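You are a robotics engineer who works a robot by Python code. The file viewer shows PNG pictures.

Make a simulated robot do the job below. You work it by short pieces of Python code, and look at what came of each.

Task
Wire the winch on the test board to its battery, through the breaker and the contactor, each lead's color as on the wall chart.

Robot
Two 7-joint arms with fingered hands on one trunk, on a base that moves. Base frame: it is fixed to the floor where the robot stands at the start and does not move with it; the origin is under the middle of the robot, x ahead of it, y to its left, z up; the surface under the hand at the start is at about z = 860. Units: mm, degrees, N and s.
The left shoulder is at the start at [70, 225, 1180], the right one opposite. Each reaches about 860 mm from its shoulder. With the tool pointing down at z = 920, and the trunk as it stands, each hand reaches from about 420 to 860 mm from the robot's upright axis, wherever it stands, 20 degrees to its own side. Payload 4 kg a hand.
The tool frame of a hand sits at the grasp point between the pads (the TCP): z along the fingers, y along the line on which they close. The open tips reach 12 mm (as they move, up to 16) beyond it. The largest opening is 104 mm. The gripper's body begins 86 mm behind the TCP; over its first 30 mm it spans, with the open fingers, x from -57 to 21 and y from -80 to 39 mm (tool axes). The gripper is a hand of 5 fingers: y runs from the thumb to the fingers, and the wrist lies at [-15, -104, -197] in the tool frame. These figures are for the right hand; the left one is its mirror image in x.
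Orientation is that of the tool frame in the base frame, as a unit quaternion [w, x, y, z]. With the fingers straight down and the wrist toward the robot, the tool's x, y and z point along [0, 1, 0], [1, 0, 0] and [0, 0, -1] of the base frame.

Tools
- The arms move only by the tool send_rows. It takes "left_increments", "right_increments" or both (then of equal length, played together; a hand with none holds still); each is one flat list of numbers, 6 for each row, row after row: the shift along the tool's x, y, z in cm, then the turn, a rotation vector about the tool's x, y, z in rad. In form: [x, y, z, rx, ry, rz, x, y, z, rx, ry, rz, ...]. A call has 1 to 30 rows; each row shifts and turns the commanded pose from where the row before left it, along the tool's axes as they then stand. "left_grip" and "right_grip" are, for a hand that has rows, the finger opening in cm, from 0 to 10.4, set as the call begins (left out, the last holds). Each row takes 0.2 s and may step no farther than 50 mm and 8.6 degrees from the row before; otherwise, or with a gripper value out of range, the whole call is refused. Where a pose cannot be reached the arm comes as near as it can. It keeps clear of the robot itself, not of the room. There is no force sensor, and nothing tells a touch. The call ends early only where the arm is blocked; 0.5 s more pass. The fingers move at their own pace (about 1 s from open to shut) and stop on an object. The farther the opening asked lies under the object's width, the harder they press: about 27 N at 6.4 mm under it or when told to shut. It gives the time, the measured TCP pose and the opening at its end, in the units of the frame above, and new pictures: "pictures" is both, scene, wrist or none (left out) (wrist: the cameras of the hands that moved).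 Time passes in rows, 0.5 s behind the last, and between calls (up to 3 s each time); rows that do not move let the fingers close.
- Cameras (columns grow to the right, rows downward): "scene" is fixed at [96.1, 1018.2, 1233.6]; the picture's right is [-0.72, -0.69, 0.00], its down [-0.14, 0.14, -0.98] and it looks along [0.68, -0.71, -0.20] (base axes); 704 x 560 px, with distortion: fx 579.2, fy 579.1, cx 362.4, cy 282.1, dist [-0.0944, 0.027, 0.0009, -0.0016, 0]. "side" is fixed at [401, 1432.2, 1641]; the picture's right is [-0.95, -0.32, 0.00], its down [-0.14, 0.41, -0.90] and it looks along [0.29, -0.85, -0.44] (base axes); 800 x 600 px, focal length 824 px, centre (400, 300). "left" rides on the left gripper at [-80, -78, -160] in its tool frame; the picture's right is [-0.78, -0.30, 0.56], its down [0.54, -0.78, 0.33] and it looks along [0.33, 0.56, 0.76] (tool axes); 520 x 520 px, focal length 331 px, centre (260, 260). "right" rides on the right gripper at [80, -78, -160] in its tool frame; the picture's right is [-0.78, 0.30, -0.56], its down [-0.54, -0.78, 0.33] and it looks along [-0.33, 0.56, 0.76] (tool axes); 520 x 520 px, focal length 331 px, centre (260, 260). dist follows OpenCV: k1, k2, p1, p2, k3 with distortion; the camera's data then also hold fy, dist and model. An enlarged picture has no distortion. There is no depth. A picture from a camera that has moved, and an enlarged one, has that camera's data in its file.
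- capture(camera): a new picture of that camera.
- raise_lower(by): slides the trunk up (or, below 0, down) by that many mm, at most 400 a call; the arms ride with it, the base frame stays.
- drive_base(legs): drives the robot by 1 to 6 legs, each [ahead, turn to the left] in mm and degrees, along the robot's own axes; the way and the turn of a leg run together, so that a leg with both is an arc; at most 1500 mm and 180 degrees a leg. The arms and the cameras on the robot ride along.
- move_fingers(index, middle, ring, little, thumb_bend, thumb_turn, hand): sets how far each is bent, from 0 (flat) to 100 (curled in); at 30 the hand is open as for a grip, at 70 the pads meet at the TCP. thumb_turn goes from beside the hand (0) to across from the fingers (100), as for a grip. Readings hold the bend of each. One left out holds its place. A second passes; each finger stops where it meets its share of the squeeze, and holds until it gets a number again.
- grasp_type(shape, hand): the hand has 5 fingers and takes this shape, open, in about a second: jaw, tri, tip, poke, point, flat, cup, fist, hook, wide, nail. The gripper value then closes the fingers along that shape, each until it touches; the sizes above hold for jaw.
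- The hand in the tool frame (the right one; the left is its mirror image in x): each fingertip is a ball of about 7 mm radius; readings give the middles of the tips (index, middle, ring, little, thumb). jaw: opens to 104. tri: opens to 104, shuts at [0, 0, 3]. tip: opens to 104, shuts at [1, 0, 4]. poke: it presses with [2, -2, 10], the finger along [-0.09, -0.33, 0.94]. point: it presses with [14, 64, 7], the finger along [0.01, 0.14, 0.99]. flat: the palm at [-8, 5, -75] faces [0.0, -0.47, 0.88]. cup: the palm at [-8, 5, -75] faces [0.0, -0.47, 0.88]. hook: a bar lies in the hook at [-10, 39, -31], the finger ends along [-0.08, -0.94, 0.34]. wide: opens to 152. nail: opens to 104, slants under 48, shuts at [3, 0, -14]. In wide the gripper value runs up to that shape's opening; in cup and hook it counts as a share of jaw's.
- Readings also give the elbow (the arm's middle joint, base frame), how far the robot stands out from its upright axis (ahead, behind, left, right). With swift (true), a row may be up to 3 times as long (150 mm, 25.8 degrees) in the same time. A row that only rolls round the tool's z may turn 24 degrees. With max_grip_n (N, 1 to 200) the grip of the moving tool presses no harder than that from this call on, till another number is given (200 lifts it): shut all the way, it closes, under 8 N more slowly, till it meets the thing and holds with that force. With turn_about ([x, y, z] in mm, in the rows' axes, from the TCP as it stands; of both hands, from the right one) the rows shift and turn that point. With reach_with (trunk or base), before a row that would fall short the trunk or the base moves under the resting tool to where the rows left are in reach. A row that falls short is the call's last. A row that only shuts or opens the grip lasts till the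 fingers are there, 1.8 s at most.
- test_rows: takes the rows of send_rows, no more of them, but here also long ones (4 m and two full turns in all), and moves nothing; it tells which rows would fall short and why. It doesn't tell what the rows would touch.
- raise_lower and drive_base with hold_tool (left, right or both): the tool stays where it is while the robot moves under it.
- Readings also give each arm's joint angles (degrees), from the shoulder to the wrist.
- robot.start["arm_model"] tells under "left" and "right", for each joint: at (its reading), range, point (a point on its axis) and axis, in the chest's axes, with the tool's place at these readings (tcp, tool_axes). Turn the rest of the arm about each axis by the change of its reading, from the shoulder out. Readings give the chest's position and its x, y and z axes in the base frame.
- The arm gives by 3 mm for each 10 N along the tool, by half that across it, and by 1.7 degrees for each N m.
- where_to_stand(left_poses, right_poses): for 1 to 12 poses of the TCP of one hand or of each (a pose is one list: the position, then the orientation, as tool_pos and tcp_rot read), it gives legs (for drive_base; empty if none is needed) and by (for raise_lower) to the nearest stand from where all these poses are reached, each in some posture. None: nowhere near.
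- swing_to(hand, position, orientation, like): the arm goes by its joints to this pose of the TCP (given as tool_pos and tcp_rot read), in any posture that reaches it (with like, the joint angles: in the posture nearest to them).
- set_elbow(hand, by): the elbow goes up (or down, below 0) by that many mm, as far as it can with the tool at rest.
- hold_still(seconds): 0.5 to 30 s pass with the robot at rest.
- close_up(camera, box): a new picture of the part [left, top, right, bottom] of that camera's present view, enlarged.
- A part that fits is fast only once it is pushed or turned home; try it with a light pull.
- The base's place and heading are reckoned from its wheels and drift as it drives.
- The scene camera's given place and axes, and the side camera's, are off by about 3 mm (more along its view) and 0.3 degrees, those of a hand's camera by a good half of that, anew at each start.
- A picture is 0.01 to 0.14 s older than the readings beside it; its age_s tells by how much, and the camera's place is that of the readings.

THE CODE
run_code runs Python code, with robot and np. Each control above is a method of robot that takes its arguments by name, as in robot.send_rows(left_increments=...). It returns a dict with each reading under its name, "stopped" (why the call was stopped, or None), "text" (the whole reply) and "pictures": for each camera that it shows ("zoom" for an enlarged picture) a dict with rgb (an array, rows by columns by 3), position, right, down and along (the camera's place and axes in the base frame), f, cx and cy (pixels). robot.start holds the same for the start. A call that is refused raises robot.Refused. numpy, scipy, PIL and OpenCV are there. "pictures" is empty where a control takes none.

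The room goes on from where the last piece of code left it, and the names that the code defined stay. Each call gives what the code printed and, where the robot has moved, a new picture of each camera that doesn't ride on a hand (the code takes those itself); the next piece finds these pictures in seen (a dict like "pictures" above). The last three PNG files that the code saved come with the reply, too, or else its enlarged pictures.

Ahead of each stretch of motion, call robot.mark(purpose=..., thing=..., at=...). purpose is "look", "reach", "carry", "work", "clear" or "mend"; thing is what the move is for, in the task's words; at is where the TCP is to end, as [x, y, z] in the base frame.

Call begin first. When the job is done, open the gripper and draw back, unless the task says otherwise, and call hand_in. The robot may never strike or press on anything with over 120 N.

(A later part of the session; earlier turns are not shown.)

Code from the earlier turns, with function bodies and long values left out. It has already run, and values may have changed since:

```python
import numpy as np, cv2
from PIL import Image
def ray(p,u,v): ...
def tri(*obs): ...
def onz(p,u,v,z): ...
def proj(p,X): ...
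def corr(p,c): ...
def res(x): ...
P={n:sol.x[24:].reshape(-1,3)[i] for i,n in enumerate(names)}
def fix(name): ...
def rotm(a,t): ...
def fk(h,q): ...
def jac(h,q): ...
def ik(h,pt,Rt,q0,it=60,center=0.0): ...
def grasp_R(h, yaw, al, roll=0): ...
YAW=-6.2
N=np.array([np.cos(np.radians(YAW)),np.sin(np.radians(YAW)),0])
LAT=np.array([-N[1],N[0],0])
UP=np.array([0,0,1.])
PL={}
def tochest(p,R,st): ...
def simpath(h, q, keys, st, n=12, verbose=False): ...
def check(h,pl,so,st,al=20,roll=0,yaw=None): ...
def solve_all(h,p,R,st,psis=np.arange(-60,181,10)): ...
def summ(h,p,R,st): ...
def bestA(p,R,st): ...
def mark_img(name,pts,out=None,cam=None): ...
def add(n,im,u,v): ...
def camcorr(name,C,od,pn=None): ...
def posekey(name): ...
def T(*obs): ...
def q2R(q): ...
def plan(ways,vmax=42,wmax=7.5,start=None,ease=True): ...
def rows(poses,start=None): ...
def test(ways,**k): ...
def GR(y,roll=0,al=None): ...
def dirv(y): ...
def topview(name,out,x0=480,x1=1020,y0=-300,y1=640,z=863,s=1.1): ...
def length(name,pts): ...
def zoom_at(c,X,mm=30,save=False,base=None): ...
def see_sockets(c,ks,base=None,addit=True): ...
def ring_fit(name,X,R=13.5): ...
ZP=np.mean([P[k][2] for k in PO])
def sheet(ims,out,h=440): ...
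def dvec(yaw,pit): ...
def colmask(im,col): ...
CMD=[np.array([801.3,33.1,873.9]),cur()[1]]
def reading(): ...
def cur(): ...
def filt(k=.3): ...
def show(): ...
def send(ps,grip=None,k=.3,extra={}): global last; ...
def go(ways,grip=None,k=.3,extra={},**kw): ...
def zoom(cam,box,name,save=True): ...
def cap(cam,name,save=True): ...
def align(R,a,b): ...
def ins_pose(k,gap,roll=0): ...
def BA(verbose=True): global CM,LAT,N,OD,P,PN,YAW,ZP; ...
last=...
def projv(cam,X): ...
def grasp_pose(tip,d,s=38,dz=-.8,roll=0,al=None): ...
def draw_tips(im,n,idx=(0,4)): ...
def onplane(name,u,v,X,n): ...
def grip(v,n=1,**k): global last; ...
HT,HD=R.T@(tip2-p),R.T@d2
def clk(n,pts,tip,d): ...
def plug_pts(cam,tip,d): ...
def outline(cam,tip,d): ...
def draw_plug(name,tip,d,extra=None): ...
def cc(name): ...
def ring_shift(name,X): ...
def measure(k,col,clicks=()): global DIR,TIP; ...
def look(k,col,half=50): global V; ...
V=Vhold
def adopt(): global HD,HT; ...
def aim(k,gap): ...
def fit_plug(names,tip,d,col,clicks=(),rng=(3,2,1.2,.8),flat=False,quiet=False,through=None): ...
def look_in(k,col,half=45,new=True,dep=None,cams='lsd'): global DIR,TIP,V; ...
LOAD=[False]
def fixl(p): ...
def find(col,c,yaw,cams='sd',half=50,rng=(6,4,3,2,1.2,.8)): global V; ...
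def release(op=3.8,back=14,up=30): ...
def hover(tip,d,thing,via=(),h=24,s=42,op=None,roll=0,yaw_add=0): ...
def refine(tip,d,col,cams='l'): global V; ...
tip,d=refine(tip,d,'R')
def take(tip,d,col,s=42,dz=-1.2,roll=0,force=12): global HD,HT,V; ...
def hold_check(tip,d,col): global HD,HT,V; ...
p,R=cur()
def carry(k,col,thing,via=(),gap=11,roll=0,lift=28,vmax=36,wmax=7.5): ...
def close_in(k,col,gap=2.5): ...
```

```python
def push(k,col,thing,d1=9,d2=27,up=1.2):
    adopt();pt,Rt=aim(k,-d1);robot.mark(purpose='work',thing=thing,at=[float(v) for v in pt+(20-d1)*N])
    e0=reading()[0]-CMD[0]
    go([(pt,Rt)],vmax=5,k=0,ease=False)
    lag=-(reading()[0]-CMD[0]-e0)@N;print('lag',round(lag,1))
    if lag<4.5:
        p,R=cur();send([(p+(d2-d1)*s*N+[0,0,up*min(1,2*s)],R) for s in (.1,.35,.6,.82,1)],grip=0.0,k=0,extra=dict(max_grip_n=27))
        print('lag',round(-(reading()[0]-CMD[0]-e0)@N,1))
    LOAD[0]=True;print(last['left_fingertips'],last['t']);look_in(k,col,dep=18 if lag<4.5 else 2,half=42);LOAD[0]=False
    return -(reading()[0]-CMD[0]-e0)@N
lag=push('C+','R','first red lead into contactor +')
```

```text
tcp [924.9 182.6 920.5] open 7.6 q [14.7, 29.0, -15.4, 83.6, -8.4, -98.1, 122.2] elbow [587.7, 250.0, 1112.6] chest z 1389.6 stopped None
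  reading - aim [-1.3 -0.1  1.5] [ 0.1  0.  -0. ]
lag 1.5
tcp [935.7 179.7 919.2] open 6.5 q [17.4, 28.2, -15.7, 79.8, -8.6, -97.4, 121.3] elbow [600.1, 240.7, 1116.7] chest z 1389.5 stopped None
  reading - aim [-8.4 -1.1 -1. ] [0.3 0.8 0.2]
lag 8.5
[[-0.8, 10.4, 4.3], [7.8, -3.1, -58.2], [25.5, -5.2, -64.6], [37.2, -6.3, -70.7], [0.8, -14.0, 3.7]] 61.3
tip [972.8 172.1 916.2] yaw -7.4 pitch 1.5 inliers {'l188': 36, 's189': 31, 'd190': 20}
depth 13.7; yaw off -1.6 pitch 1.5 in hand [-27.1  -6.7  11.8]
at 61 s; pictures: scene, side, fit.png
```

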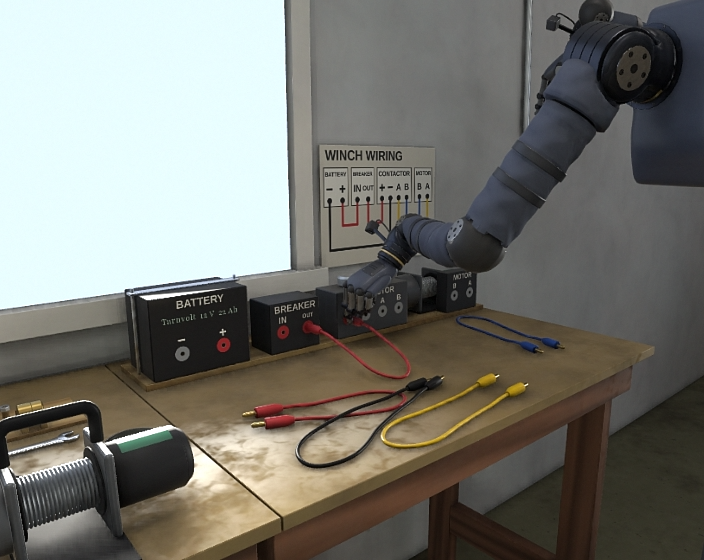

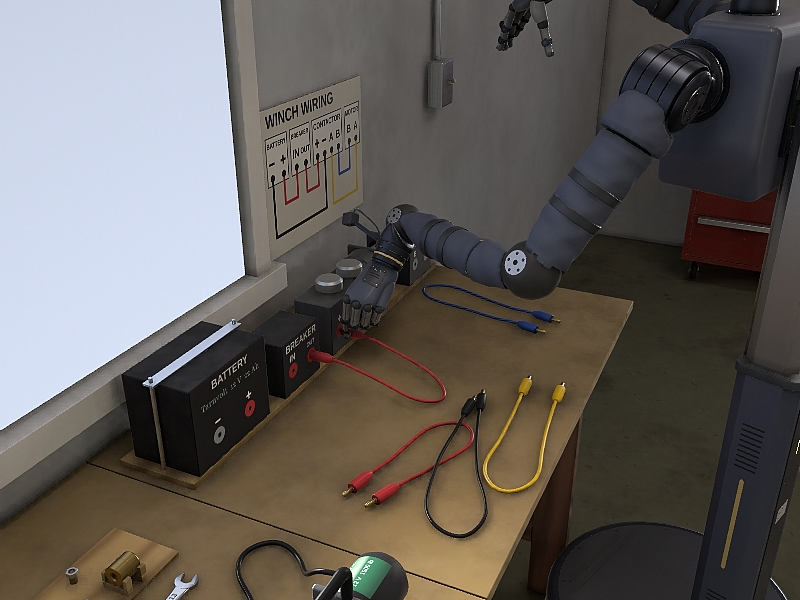

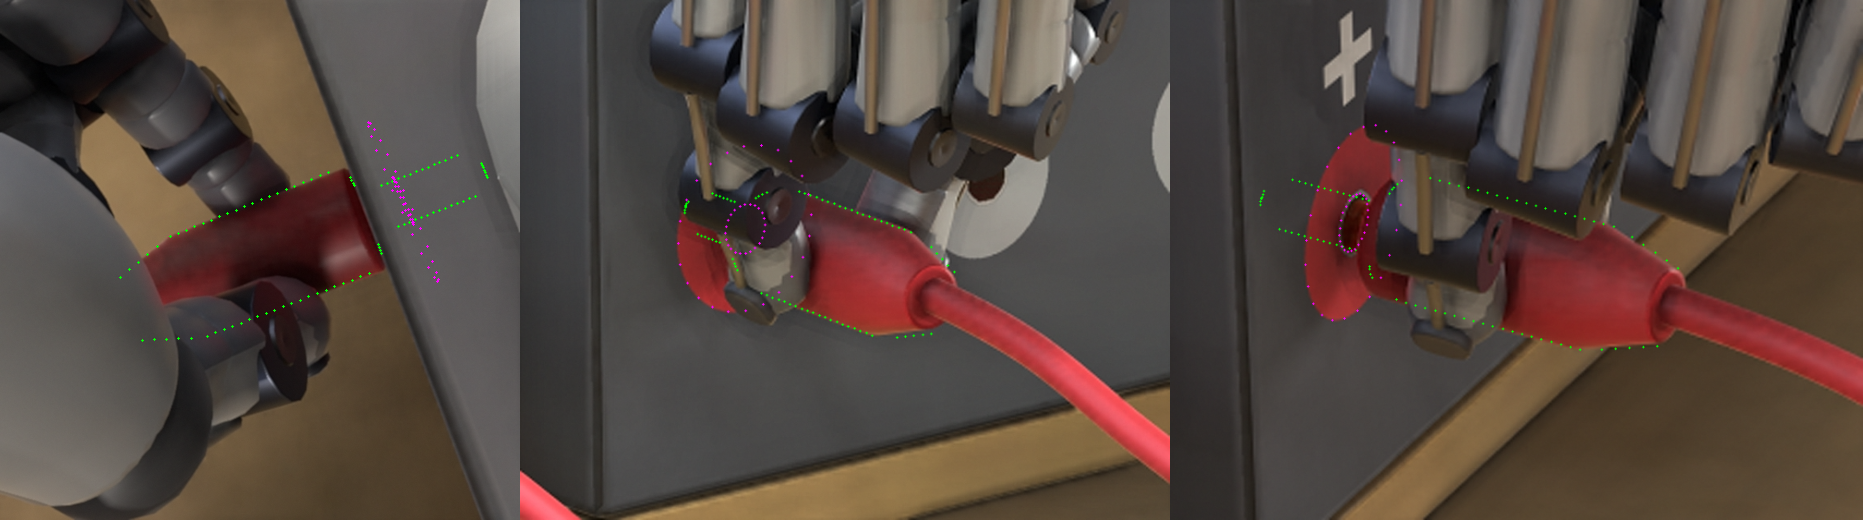

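```python
def more(k,col,mm=4,up=0,left=0):
    p,R=cur();v=mm*N+up*UP+left*LAT;send([(p+v*.5,R),(p+v,R)],k=0)
    LOAD[0]=True;print(last['left_fingertips'],last['t']);look_in(k,col,dep=18,half=42);LOAD[0]=False
more('C+','R',4,up=.5)
```

```text
tcp [939.7 179.8 919.7] open 6.2 q [18.3, 29.0, -16.9, 78.9, -7.4, -97.0, 121.9] elbow [604.5, 243.7, 1120.9] chest z 1389.6 stopped None
  reading - aim [-8.4 -0.6 -1. ] [0.2 0.7 0.2]
[[-0.8, 10.4, 4.3], [8.0, -2.9, -58.9], [25.5, -5.2, -64.6], [37.2, -6.3, -70.7], [0.8, -14.0, 3.7]] 62.1
tip [978.2 170.9 915.7] yaw -9.1 pitch -0.5 inliers {'l191': 11, 's192': 36, 'd193': 20}
depth 19.2; yaw off -3.2 pitch -0.5 in hand [-28.2  -7.4  13.1]
at 62 s; pictures: scene, side, fit.png
```

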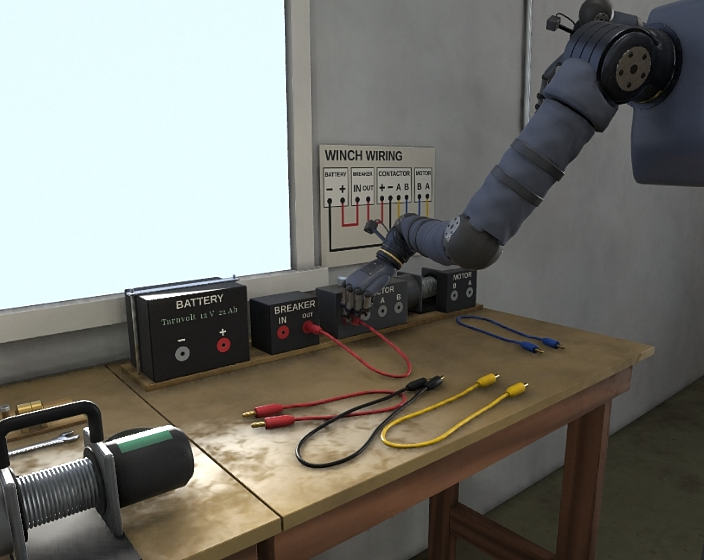

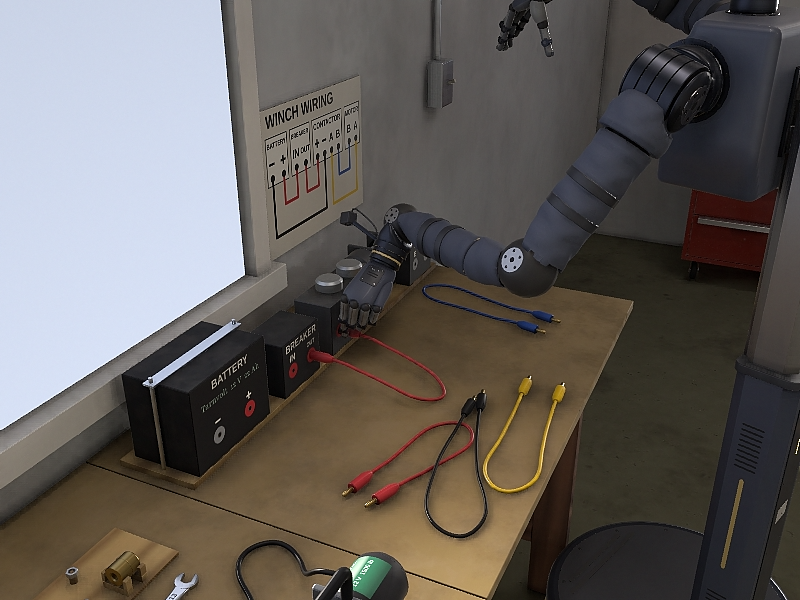

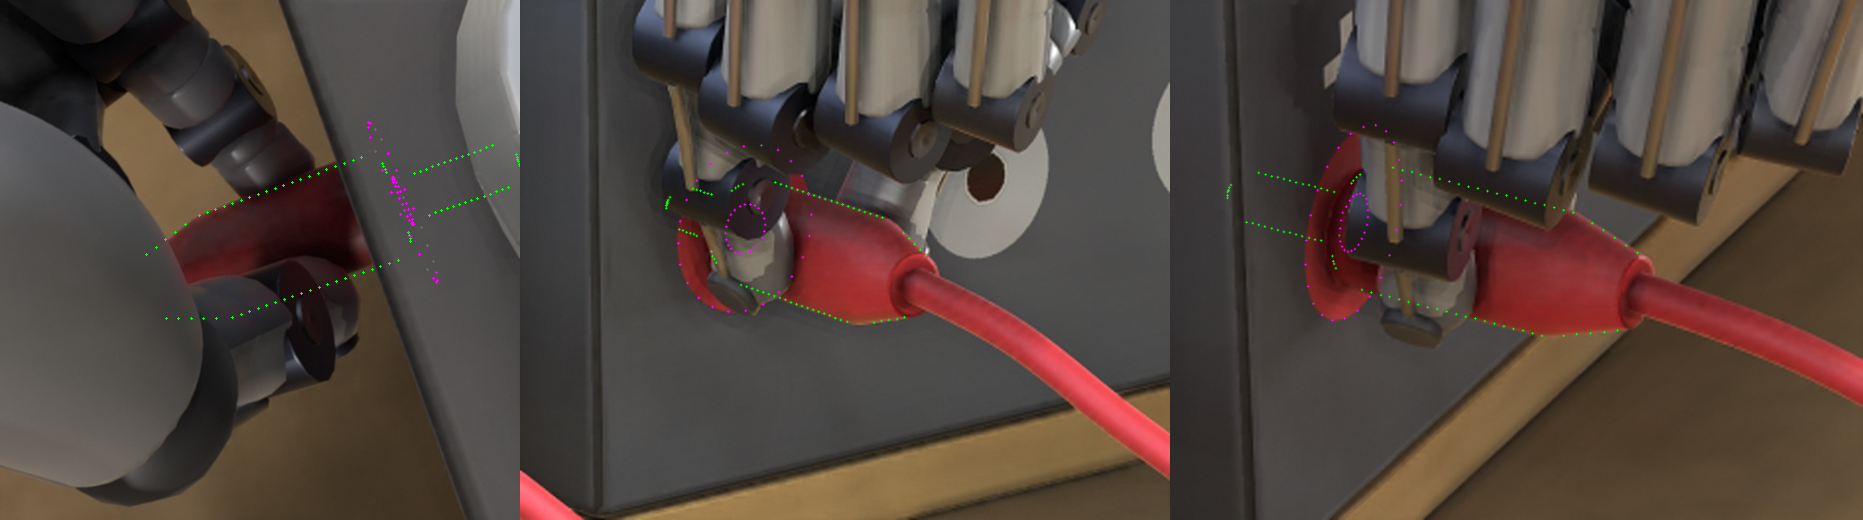

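```python
more('C+','R',1.5,left=-1.8)
```

```text
tcp [940.3 180.3 919.4] open 5.4 q [18.6, 28.8, -17.0, 78.7, -7.4, -97.2, 121.8] elbow [607.3, 239.4, 1119.2] chest z 1389.6 stopped None
  reading - aim [-9.1  1.8 -1.3] [0.3 0.9 0.2]
[[-0.2, 10.7, 4.8], [8.0, -2.9, -58.9], [25.5, -5.2, -64.6], [37.2, -6.3, -70.7], [0.8, -14.0, 3.7]] 62.8
tip [978.2 170.9 915.6] yaw -9.1 pitch -0.9 inliers {'l194': 11, 's195': 37, 'd196': 21}
depth 19.1; yaw off -3.2 pitch -0.9 in hand [-26.7  -5.5  12.9]
at 63 s; pictures: scene, side, fit.png
```

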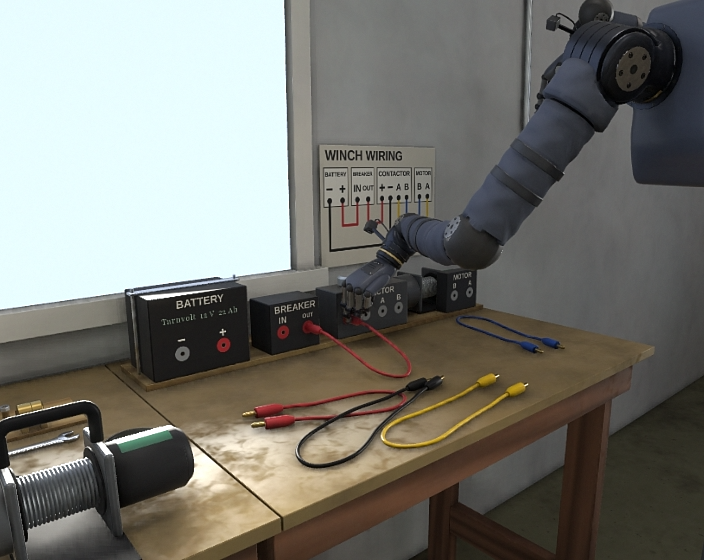

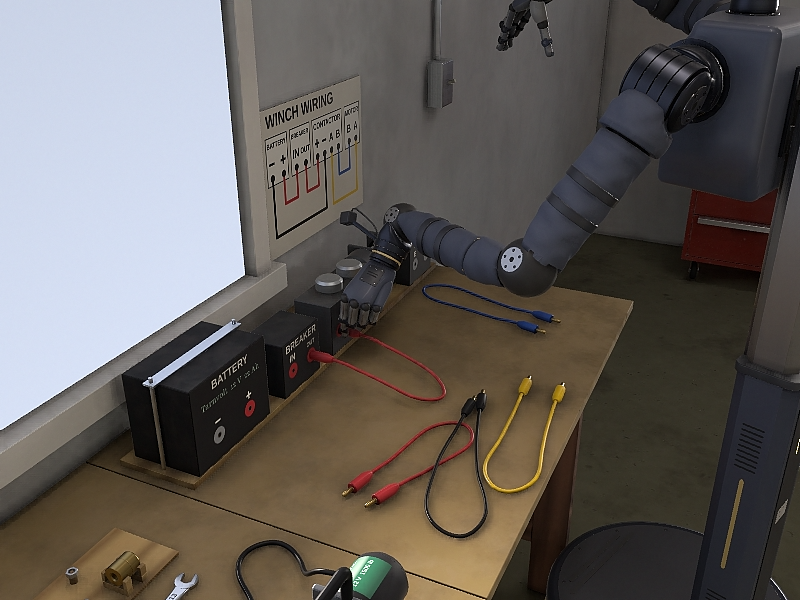

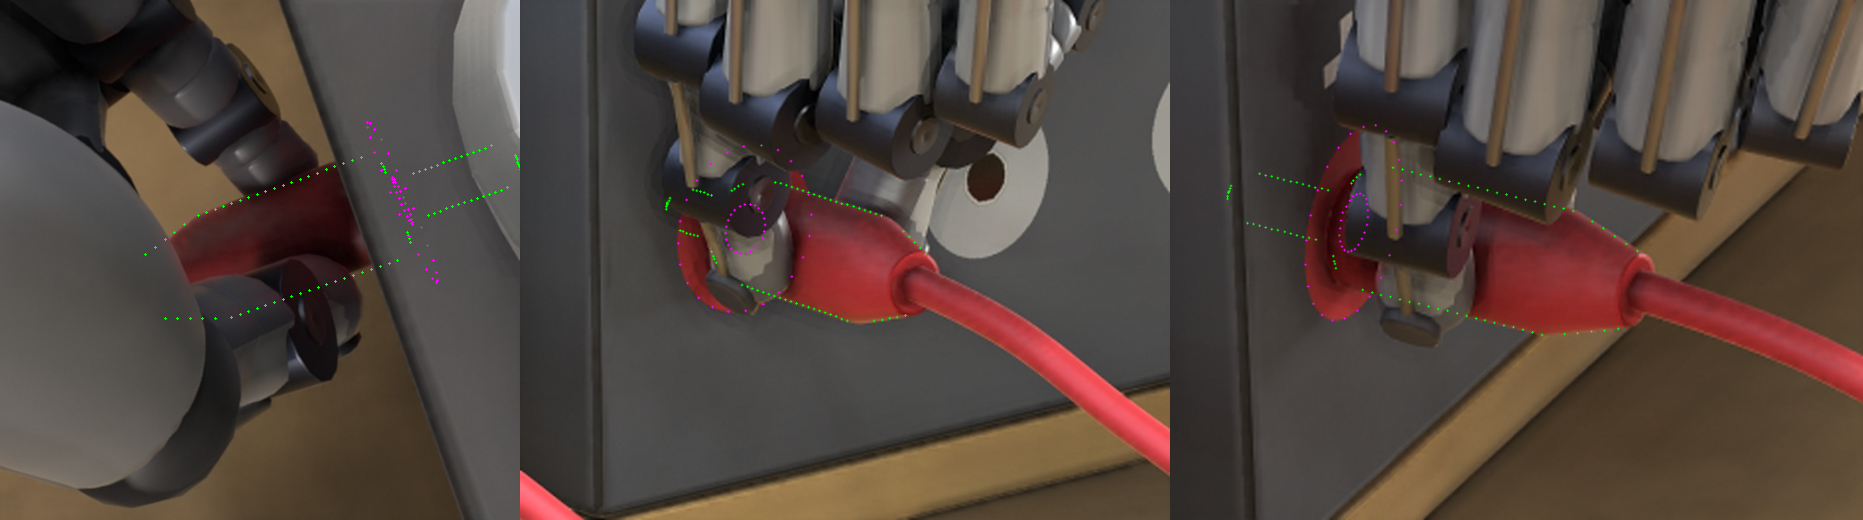

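```python
def tug(k,col,lag,left=0):
    p,R=cur();v=-(lag+3.5)*N+left*LAT;send([(p+v*.5,R),(p+v,R)],grip=0.0,k=0,extra=dict(max_grip_n=8))
    LOAD[0]=True;print(last['left_fingertips'],last['t']);look_in(k,col,dep=19,half=42);LOAD[0]=False
tug('C+','R',9.1,left=.8)
Image.open('fit.png').save('b.png')
zoom('side',[200,230,640,560],'d11',save=False);topview('d11','top')
```

```text
tcp [937.4 180.7 920.4] open 5.8 q [17.0, 29.3, -16.4, 80.9, -7.6, -97.2, 122.1] elbow [600.0, 246.3, 1115.9] chest z 1390.5 stopped None
  reading - aim [ 0.4  0.1 -0.3] [ 0.   0.4 -0.3]
[[-1.5, 8.9, 4.5], [8.0, -2.9, -58.9], [25.2, -4.0, -65.6], [37.2, -6.3, -70.7], [-2.4, -16.3, 2.5]] 63.7
tip [978.4 171.8 915.5] yaw -6.5 pitch -1.5 inliers {'l197': 21, 's198': 35, 'd199': 20}
depth 19.3; yaw off -0.6 pitch -1.5 in hand [-39.   -5.8  16.5]
at 64 s; pictures: scene, side, fit.png, b.png, top.png
```

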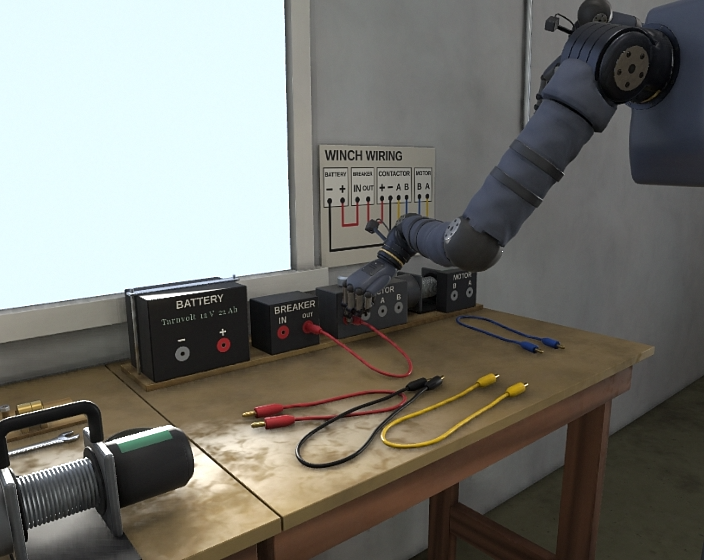

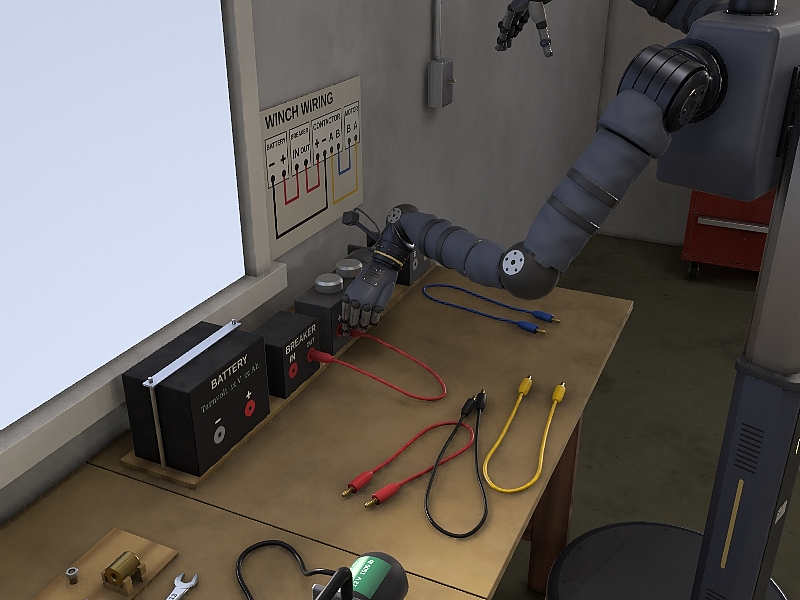

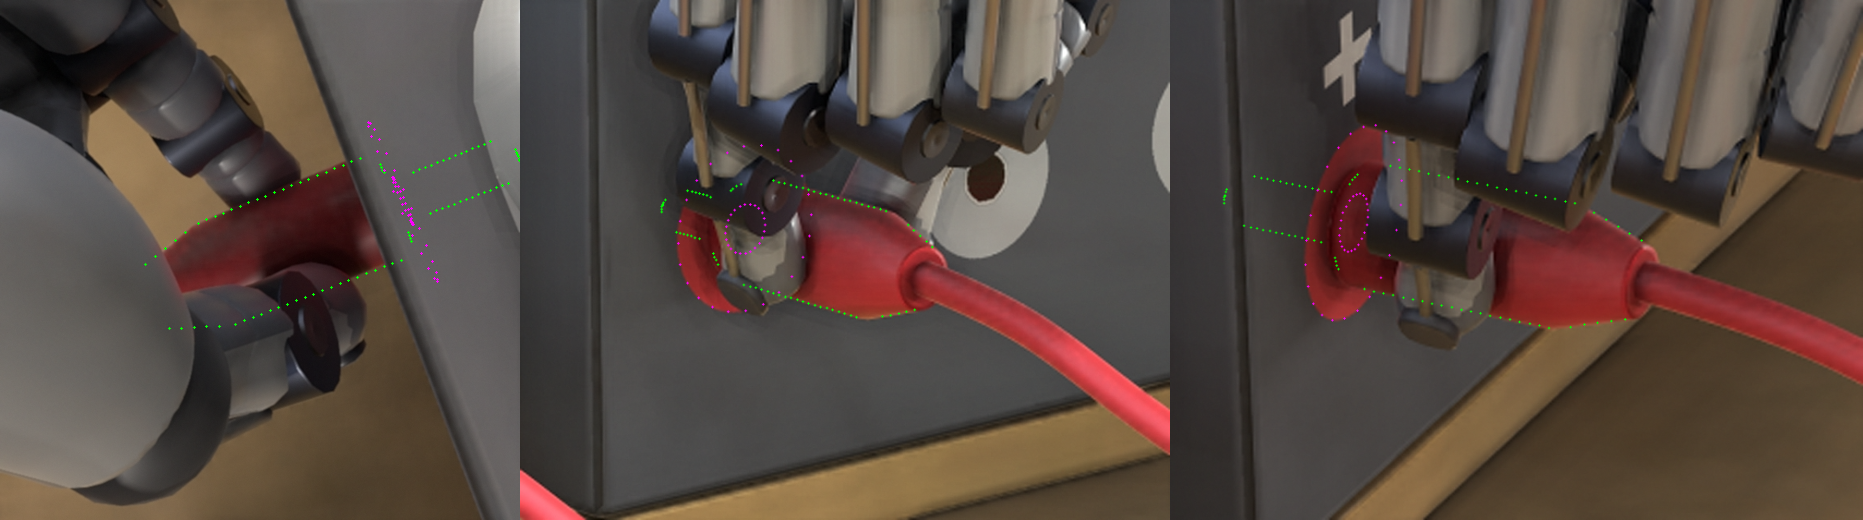

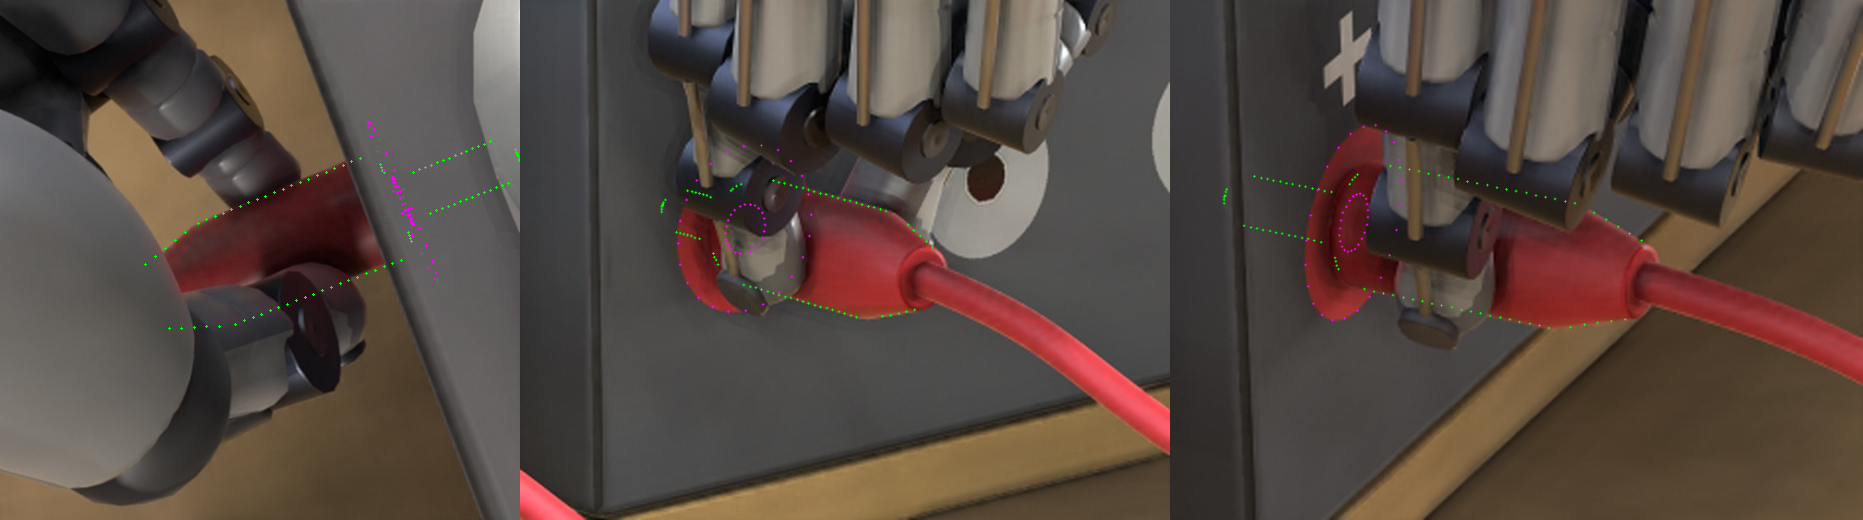

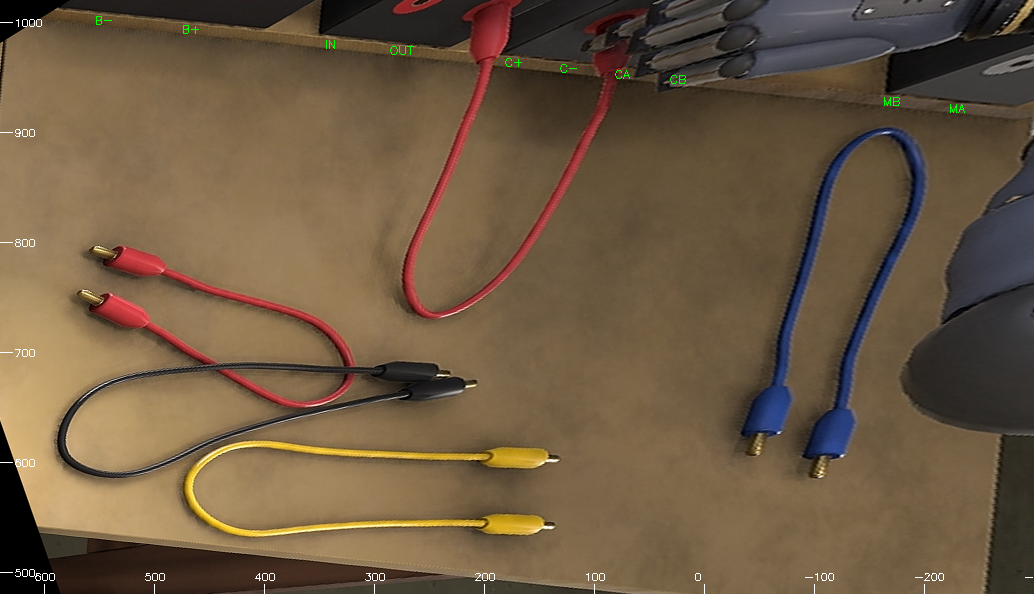

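```python
from scipy.optimize import minimize
from scipy.interpolate import splprep,splev
def trace(name,pts,n=24):
    X=np.array([onz(cc(name),u,v,864 if 0<i<len(pts)-1 else ZP)[:2] for i,(u,v) in enumerate(pts)])
    tck,_=splprep(X.T,s=len(X)*2.,k=3);Y=np.array(splev(np.linspace(0,1,400),tck)).T;s=np.r_[0,np.cumsum(np.linalg.norm(np.diff(Y,axis=0),axis=1))]
    t=np.linspace(0,s[-1],n+1);return np.c_[np.interp(t,s,Y[:,0]),np.interp(t,s,Y[:,1])]
TR={'K':trace('d3',[(350,161),(345,230),(335,330),(319,430),(320,475),(345,515),(385,540),(425,546),(470,525),(495,480),(493,430),(470,350),(462,260),(461,161)]),
'Y':trace('d3',[(605,112),(560,210),(520,280),(493,330),(495,370),(525,402),(570,413),(620,398),(655,365),(668,290),(685,210),(709,135)]),
'R2':trace('d3',[(145,352),(210,305),(270,245),(320,212),(375,198),(425,207),(447,235),(435,270),(385,305),(320,345),(227,392)]),
'B':trace('d4',[(502,245),(400,222),(250,175),(120,137),(72,105),(75,80),(120,69),(200,76),(350,130),(480,177),(573,197)]),
'R1':trace('l11',[(385,158),(310,215),(240,262),(220,300),(222,340),(250,361),(290,361),(330,340),(400,268),(452,224)])}
def rod(X,path,EIf=3e5,Lp=150,rest=1.0,air=130,steps=25,th_init=None):
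    """X from held tail to free tail; path: list of (pinch xy, yaw change deg)"""
    seg=np.diff(X,axis=0);L=np.r_[np.linalg.norm(seg,axis=1),22,22];a=np.unwrap(np.arctan2(seg[:,1],seg[:,0]));a=np.r_[a,a[-1],a[-1]];a0=a[0]
    k0=np.diff(np.r_[a0,a])*rest;st=np.r_[np.full(len(a)-1,EIf/L[0]),EIf*10];s=np.cumsum(L);w=np.where(s<air,0,L);w[-3:]=[Lp*.25,Lp*.5,Lp*.25];w[np.argmax(s>=air)]+=air*.35
    def pos(b,a):return b+np.cumsum(np.c_[np.cos(a),np.sin(a)]*L[:,None],0)
    pk=[(X[0]-22*np.array([np.cos(a0),np.sin(a0)]),0)]+path;prev=pos(X[0],a);out=[np.vstack([X[0],prev])]
    for A,B in zip(pk[:-1],pk[1:]):
        for t in np.linspace(0,1,steps+1)[1:]:
            ab=a0+np.radians(A[1]*(1-t)+B[1]*t);b=np.array(A[0])*(1-t)+np.array(B[0])*t+22*np.array([np.cos(ab),np.sin(ab)])
            def f(x):
                dk=np.diff(np.r_[ab,x])-k0;M=st*dk;D=pos(b,x)-prev;nn=np.sqrt((D*D).sum(1)+.05);G=np.cumsum((D*(w/nn)[:,None])[::-1],0)[::-1]
                return (.5*M@dk+w@nn)/1e3,(M-np.r_[M[1:],0]+L*(-np.sin(x)*G[:,0]+np.cos(x)*G[:,1]))/1e3
            a=minimize(f,a,jac=True,method='BFGS',options=dict(maxiter=200)).x;prev=pos(b,a);out.append(np.vstack([b,prev]))
    return out
def endstate(o):
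    d=o[-1]-o[-3];return np.round(o[-3]),round(np.degrees(np.arctan2(d[1],d[0])))
def drawrod(im,outs,col=(0,255,255),every=8,x1=1020,y1=640,s=1.1):
    for i,o in enumerate(outs):
        if i%every and i!=len(outs)-1:continue
        pts=np.c_[(y1-o[:,1])*s,(x1-o[:,0])*s].astype('i4');cv2.polylines(im,[pts],False,col if i==len(outs)-1 else (150,150,150),2 if i==len(outs)-1 else 1);cv2.line(im,tuple(map(int,pts[-3])),tuple(map(int,pts[-1])),col if i==len(outs)-1 else (150,150,150),5 if i==len(outs)-1 else 2)
    return im
print('observed tail (769,116) yaw -76, apex x 695')
for EIf in (3e5,1e6,3e6):
    for Lp in (60,200):
        for rest in (1,0):
            o=rod(TR['R1'],[((895,285),99),((919,281),99)],EIf,Lp,rest,steps=12);print(EIf,Lp,rest,endstate(o[-1]),round(min(x[:,0].min() for x in o)))
```

```text
observed tail (769,116) yaw -76, apex x 695
300000.0 60 1 (array([747.,  77.]), -108) 708
300000.0 60 0 (array([744.,  73.]), -100) 734
300000.0 200 1 (array([746.,  74.]), -106) 708
300000.0 200 0 (array([744.,  73.]), -101) 734
1000000.0 60 1 (array([763., 117.]), -82) 674
1000000.0 60 0 (array([732.,  76.]), -63) 672
1000000.0 200 1 (array([745.,  79.]), -95) 669
1000000.0 200 0 (array([732.,  72.]), -69) 675
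3000000.0 60 1 (array([771., 142.]), -63) 663
3000000.0 60 0 (array([504., 448.]), 148) 445
3000000.0 200 1 (array([745., 105.]), -75) 655
3000000.0 200 0 (array([692.,  61.]), -51) 629
at 64 s; pictures: none, as the robot has not moved
```

```python
base=topview('d11','top');EI=1.2e6
def pin_at(k,gap):return tuple((P[k]-(gap+42)*N)[:2])
ims=[]
for X,path in [(TR['B'],[(pin_at('MB',25),194),(pin_at('MB',-20),194)]),(TR['B'][::-1],[(pin_at('CB',25),194),(pin_at('CB',-20),194)]),
  (TR['B'],[((720,-150),90),(pin_at('MB',25),194),(pin_at('MB',-20),194)]),(TR['B'][::-1],[((720,-130),100),(pin_at('CB',25),194),(pin_at('CB',-20),194)])]:
    o=rod(X,path,EI,60,1,steps=16);print(endstate(o[-1]));ims.append(drawrod(base.copy(),o,every=4)[:,330:])
Image.fromarray(np.vstack([np.hstack(ims[:2]),np.hstack(ims[2:])])).save('top.png')
```

```text
(array([ 652., -113.]), 162)
(array([760., -26.]), -155)
(array([ 653., -113.]), 162)
(array([757., -35.]), -156)
at 64 s; pictures: top.png
```

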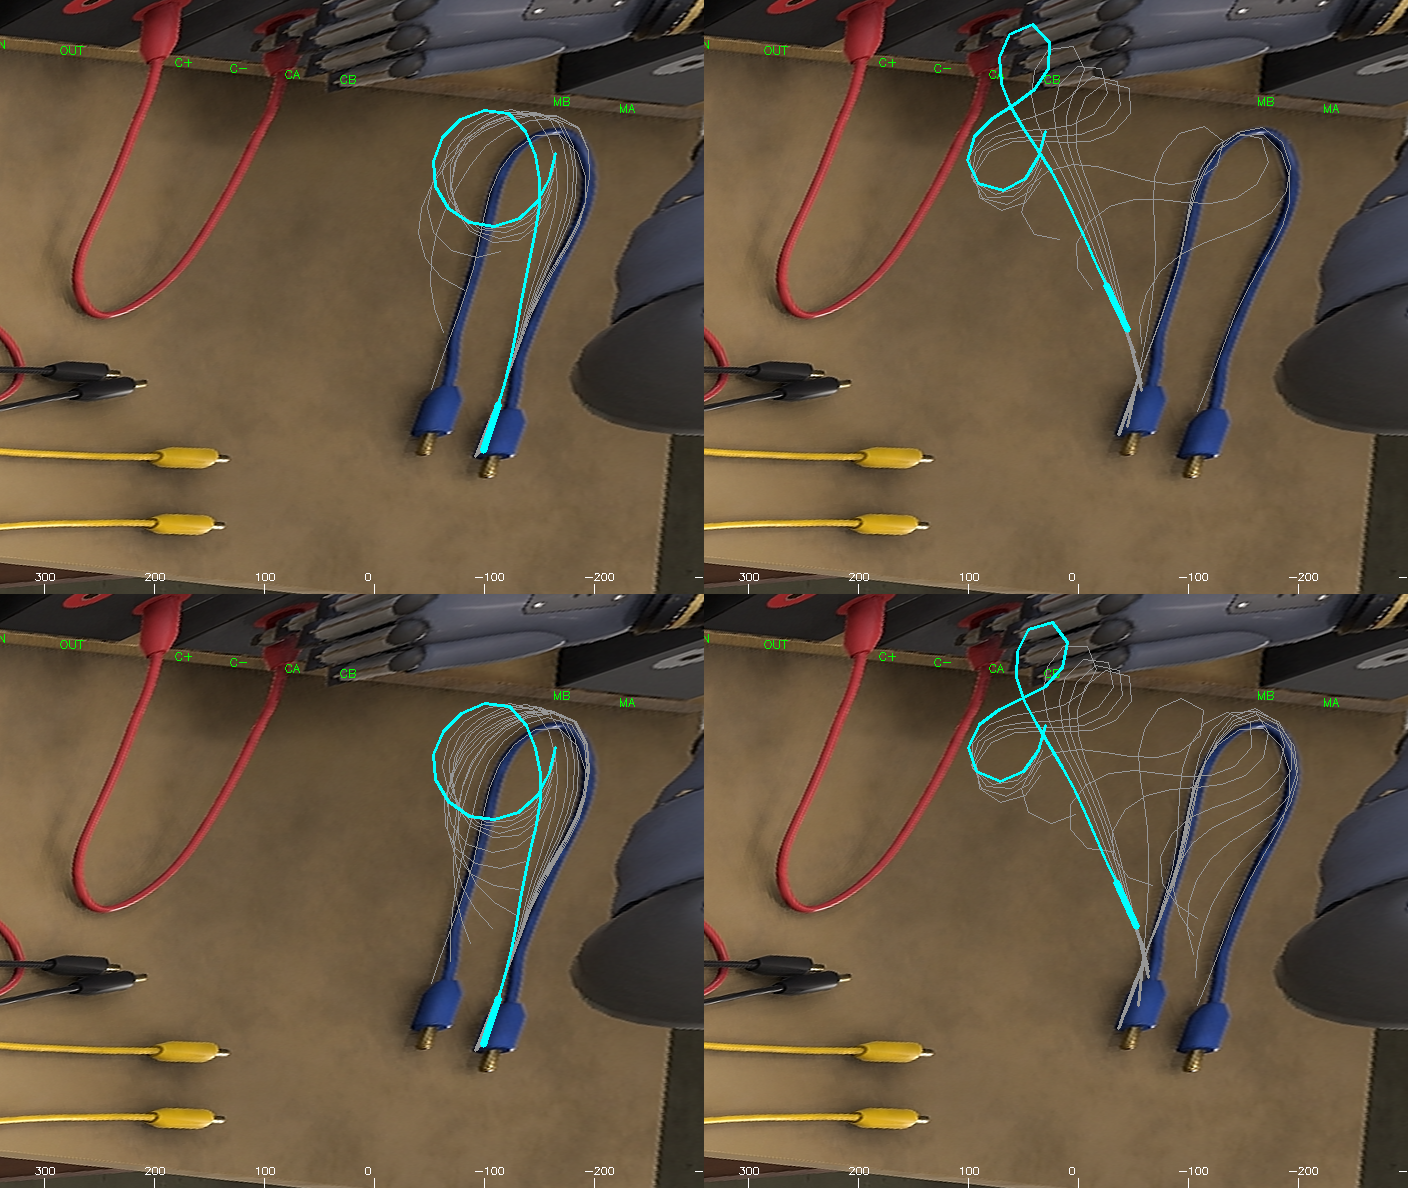

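```python
ims=[]
for X,path in [(TR['B'][::-1],[(pin_at('MB',25),194),(pin_at('MB',-20),194)]),(TR['B'][::-1],[((700,-190),100),(pin_at('MB',25),194),(pin_at('MB',-20),194)]),
  (TR['B'],[(pin_at('CB',25),194),(pin_at('CB',-20),194)]),(TR['B'],[(pin_at('CB',25),-166),(pin_at('CB',-20),-166)])]:
    o=rod(X,path,EI,60,1,steps=16);print(endstate(o[-1]));ims.append(drawrod(base.copy(),o,every=4)[:,330:])
Image.fromarray(np.vstack([np.hstack(ims[:2]),np.hstack(ims[2:])])).save('top.png')
```

```text
(array([707., -72.]), 176)
(array([693., -68.]), 179)
(array([ 670., -108.]), -166)
(array([ 649., -109.]), 160)
at 64 s; pictures: top.png
```

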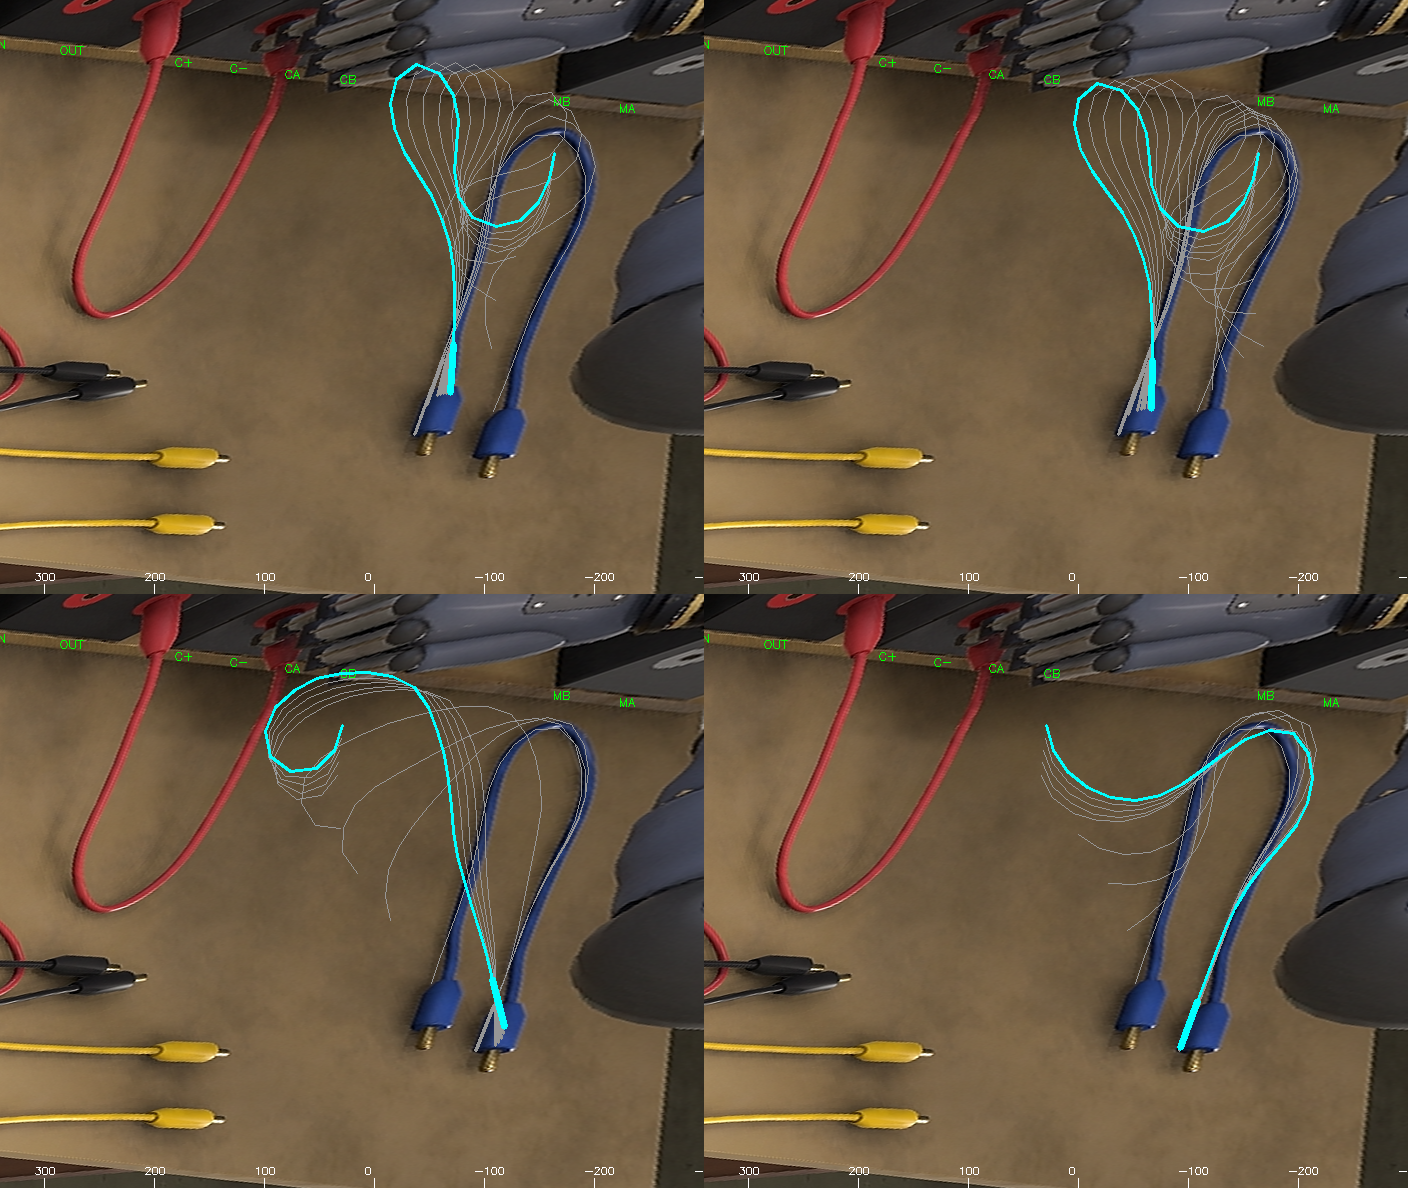

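```python
tipBa,dBa=find('B',PL['Ba'][0][:2]+6*dirv(160.5)[:2],160.5)
def chest():
    return np.array(last['chest position']),np.array(last['chest axes']).T
ST=(284,-28.7,-24.55,210.5)
def fkw(q):
    p,R,pts,ax=fk('left',q);Rz=rotm([0,0,1],np.radians(ST[2]));o=np.array([ST[0],ST[1],1179+ST[3]]);return Rz@p+o,Rz@R,pts@Rz.T+o
print(fkw(last['left_joint angles'])[0],reading()[0])
pg,Rg=grasp_pose(tipBa,dBa,s=42)
def opts(p,R,br):
    for psi,m,q,el in solve_all('left',p,R,ST,psis=np.arange(-20,141,20)):
        if np.sign(q[5])==br:print('  psi',psi,'m',int(m),np.round(q).astype(int),np.round(el))
print('Ba hover');opts(pg+[0,0,90],Rg,1)
for s in (.33,.66):
    print(s);opts(pg*(1-s)+s*(P['CB']-70*N)+[0,0,40],GR(160.5-166*s),1)
print('CB');opts(P['CB']-12*N,GR(YAW,0,16),1)
print('start');opts(np.array([830,130,990.]),GR(-30),-1)
```

```text
tip [604.3 -29.4 869.8] yaw 159.6 pitch 0.0 inliers {'s200': 63, 'd201': 82}
[938.4 181.4 919.9] [937.4 180.7 920.4]
Ba hover
  psi 20 m 8 [   4   16  -10  105 -119  106  128] [ 518.  210. 1074.]
  psi 40 m 24 [   9   31  -25  105 -107   91  134] [ 568.  268. 1110.]
  psi 60 m 34 [ 20  44 -44 105 -95  75 137] [ 623.  304. 1163.]
  psi 80 m 34 [ 40  52 -72 105 -84  59 137] [ 676.  313. 1227.]
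  psi 100 m 38 [  65   53 -105  105  -69   43  132] [ 722.  293. 1295.]
  psi 120 m 13 [  86   45 -133  105  -45   29  117] [ 754.  249. 1358.]
0.33
  psi 60 m 7 [  40   27  -57   73 -100  107   86] [ 680.  188. 1165.]
  psi 80 m 20 [ 52  32 -79  73 -84  95  86] [ 717.  193. 1213.]
  psi 100 m 31 [  66   32 -103   73  -68   83   83] [ 745.  179. 1265.]
  psi 120 m 21 [  78   27 -125   73  -51   73   77] [ 763.  148. 1314.]
  psi 140 m 2 [  87   19 -145   73  -31   64   67] [ 767.  102. 1354.]
0.66
  psi 80 m 0 [  55   25  -81   72 -112  115   41] [ 722.  154. 1216.]
  psi 100 m 11 [  67   25 -103   72  -95  103   44] [ 748.  139. 1268.]
  psi 120 m 22 [  79   20 -124   72  -79   91   43] [ 761.  109. 1317.]
  psi 140 m 4 [  87   12 -143   72  -62   80   39] [ 760.   66. 1359.]
CB
  psi -20 m 10 [ 26 -13  15  70 123  85 -74] [ 555.   19. 1107.]
  psi 0 m 20 [ 24  -2  -2  70 139  94 -66] [ 577.   72. 1098.]
  psi 20 m 7 [ 27   9 -19  70 157 100 -56] [ 608.  120. 1105.]
  psi 80 m 16 [  52   30  -79   70 -148   98  -22] [ 717.  185. 1212.]
  psi 100 m 25 [  65   30 -102   70 -131   90  -13] [ 745.  172. 1261.]
  psi 120 m 22 [  77   26 -125   70 -115   80   -6] [ 761.  142. 1308.]
  psi 140 m 2 [  85   18 -144   70 -100   69   -3] [ 765.   99. 1346.]
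start
  psi -20 m 8 [ -2 -15  20 121 -36 -77  63] [ 414.   74. 1068.]
  psi 0 m 23 [ -7   2   9 121 -29 -87  78] [ 430.  165. 1060.]
  psi 20 m 20 [ -8  18  -2 121 -20 -94  94] [ 464.  250. 1076.]
  psi 40 m 16 [ -5  35 -14 121  -9 -99 111] [ 514.  318. 1116.]
  psi 60 m 15 [   4   51  -31  121    3 -100  129] [ 573.  360. 1174.]
  psi 80 m 18 [ 26  63 -60 121  15 -97 147] [ 633.  373. 1244.]
  psi 100 m 8 [  64   65 -106  121   25  -91  164] [ 688.  354. 1316.]
at 64 s; pictures: fit.png
```

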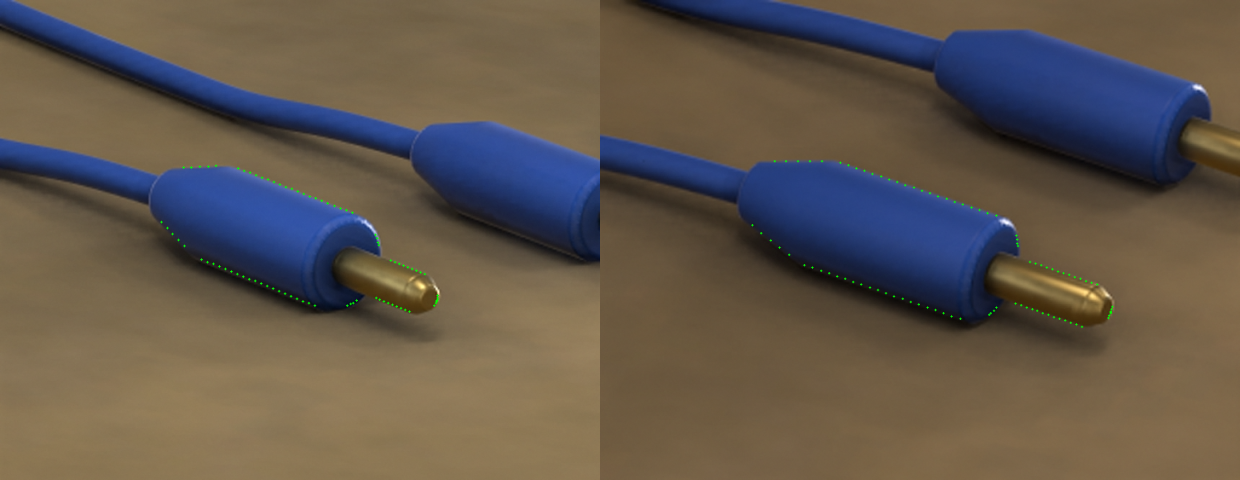

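```python
def sweep(q0,q1):
    for s in np.linspace(0,1,9):
        p,R,pts=fkw(np.array(q0)*(1-s)+np.array(q1)*s);cam=p+R@[-80,-78,-160];kn=p+R@[20,60,-50]
        print('  tcp',np.round(p),'cam',np.round(cam),'knuckle',np.round(kn),'wrist',np.round(pts[5]),'elbow',np.round(pts[3]),'z',np.round(R[:,2],1))
p,R=cur();e=p-60*N+[0,0,70]
q0=[x[2] for x in solve_all('left',e,R,ST,psis=[25]) if x[2][5]<0][0];print(e,q0)
sweep(q0,[65,53,-105,105,-69,43,132])
```

```text
[877.3 186.7 990.7] [   6.9   24.8   -3.7  104.6  -16.  -110.7  110.6]
  tcp [877. 187. 991.] cam [ 905.  106. 1166.] knuckle [ 849.  249. 1034.] wrist [ 801.   87. 1176.] elbow [ 549.  249. 1094.] z [ 0.3 -0.  -1. ]
  tcp [ 967.  101. 1060.] cam [ 898.   18. 1223.] knuckle [ 946.  169. 1097.] wrist [ 799.   36. 1193.] elbow [ 586.  247. 1110.] z [ 0.6 -0.1 -0.8]
  tcp [1003.   -9. 1135.] cam [ 860.  -57. 1259.] knuckle [ 998.   63. 1172.] wrist [ 789.   -2. 1202.] elbow [ 620.  248. 1130.] z [ 0.7 -0.4 -0.6]
  tcp [ 980. -122. 1189.] cam [ 802. -108. 1267.] knuckle [ 995.  -55. 1232.] wrist [ 777.  -28. 1203.] elbow [ 649.  250. 1154.] z [ 0.7 -0.6 -0.4]
  tcp [ 912. -211. 1199.] cam [ 742. -129. 1250.] knuckle [ 943. -161. 1254.] wrist [ 766.  -41. 1197.] elbow [ 673.  255. 1180.] z [ 0.4 -0.8 -0.4]
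  tcp [ 823. -254. 1161.] cam [ 694. -118. 1216.] knuckle [ 862. -231. 1228.] wrist [ 759.  -41. 1184.] elbow [ 692.  262. 1208.] z [ 0.1 -0.8 -0.5]
  tcp [ 739. -237. 1090.] cam [ 664.  -80. 1179.] knuckle [ 777. -248. 1161.] wrist [ 756.  -28. 1169.] elbow [ 707.  271. 1237.] z [-0.1 -0.7 -0.7]
  tcp [ 679. -160. 1013.] cam [ 653.  -23. 1150.] knuckle [ 706. -204. 1075.] wrist [ 756.   -4. 1153.] elbow [ 716.  283. 1266.] z [-0.3 -0.3 -0.9]
  tcp [646. -38. 959.] cam [ 654.   40. 1137.] knuckle [ 660. -107.  998.] wrist [ 759.   30. 1139.] elbow [ 720.  296. 1295.] z [-0.3  0.1 -0.9]
at 64 s; pictures: none, as the robot has not moved
```

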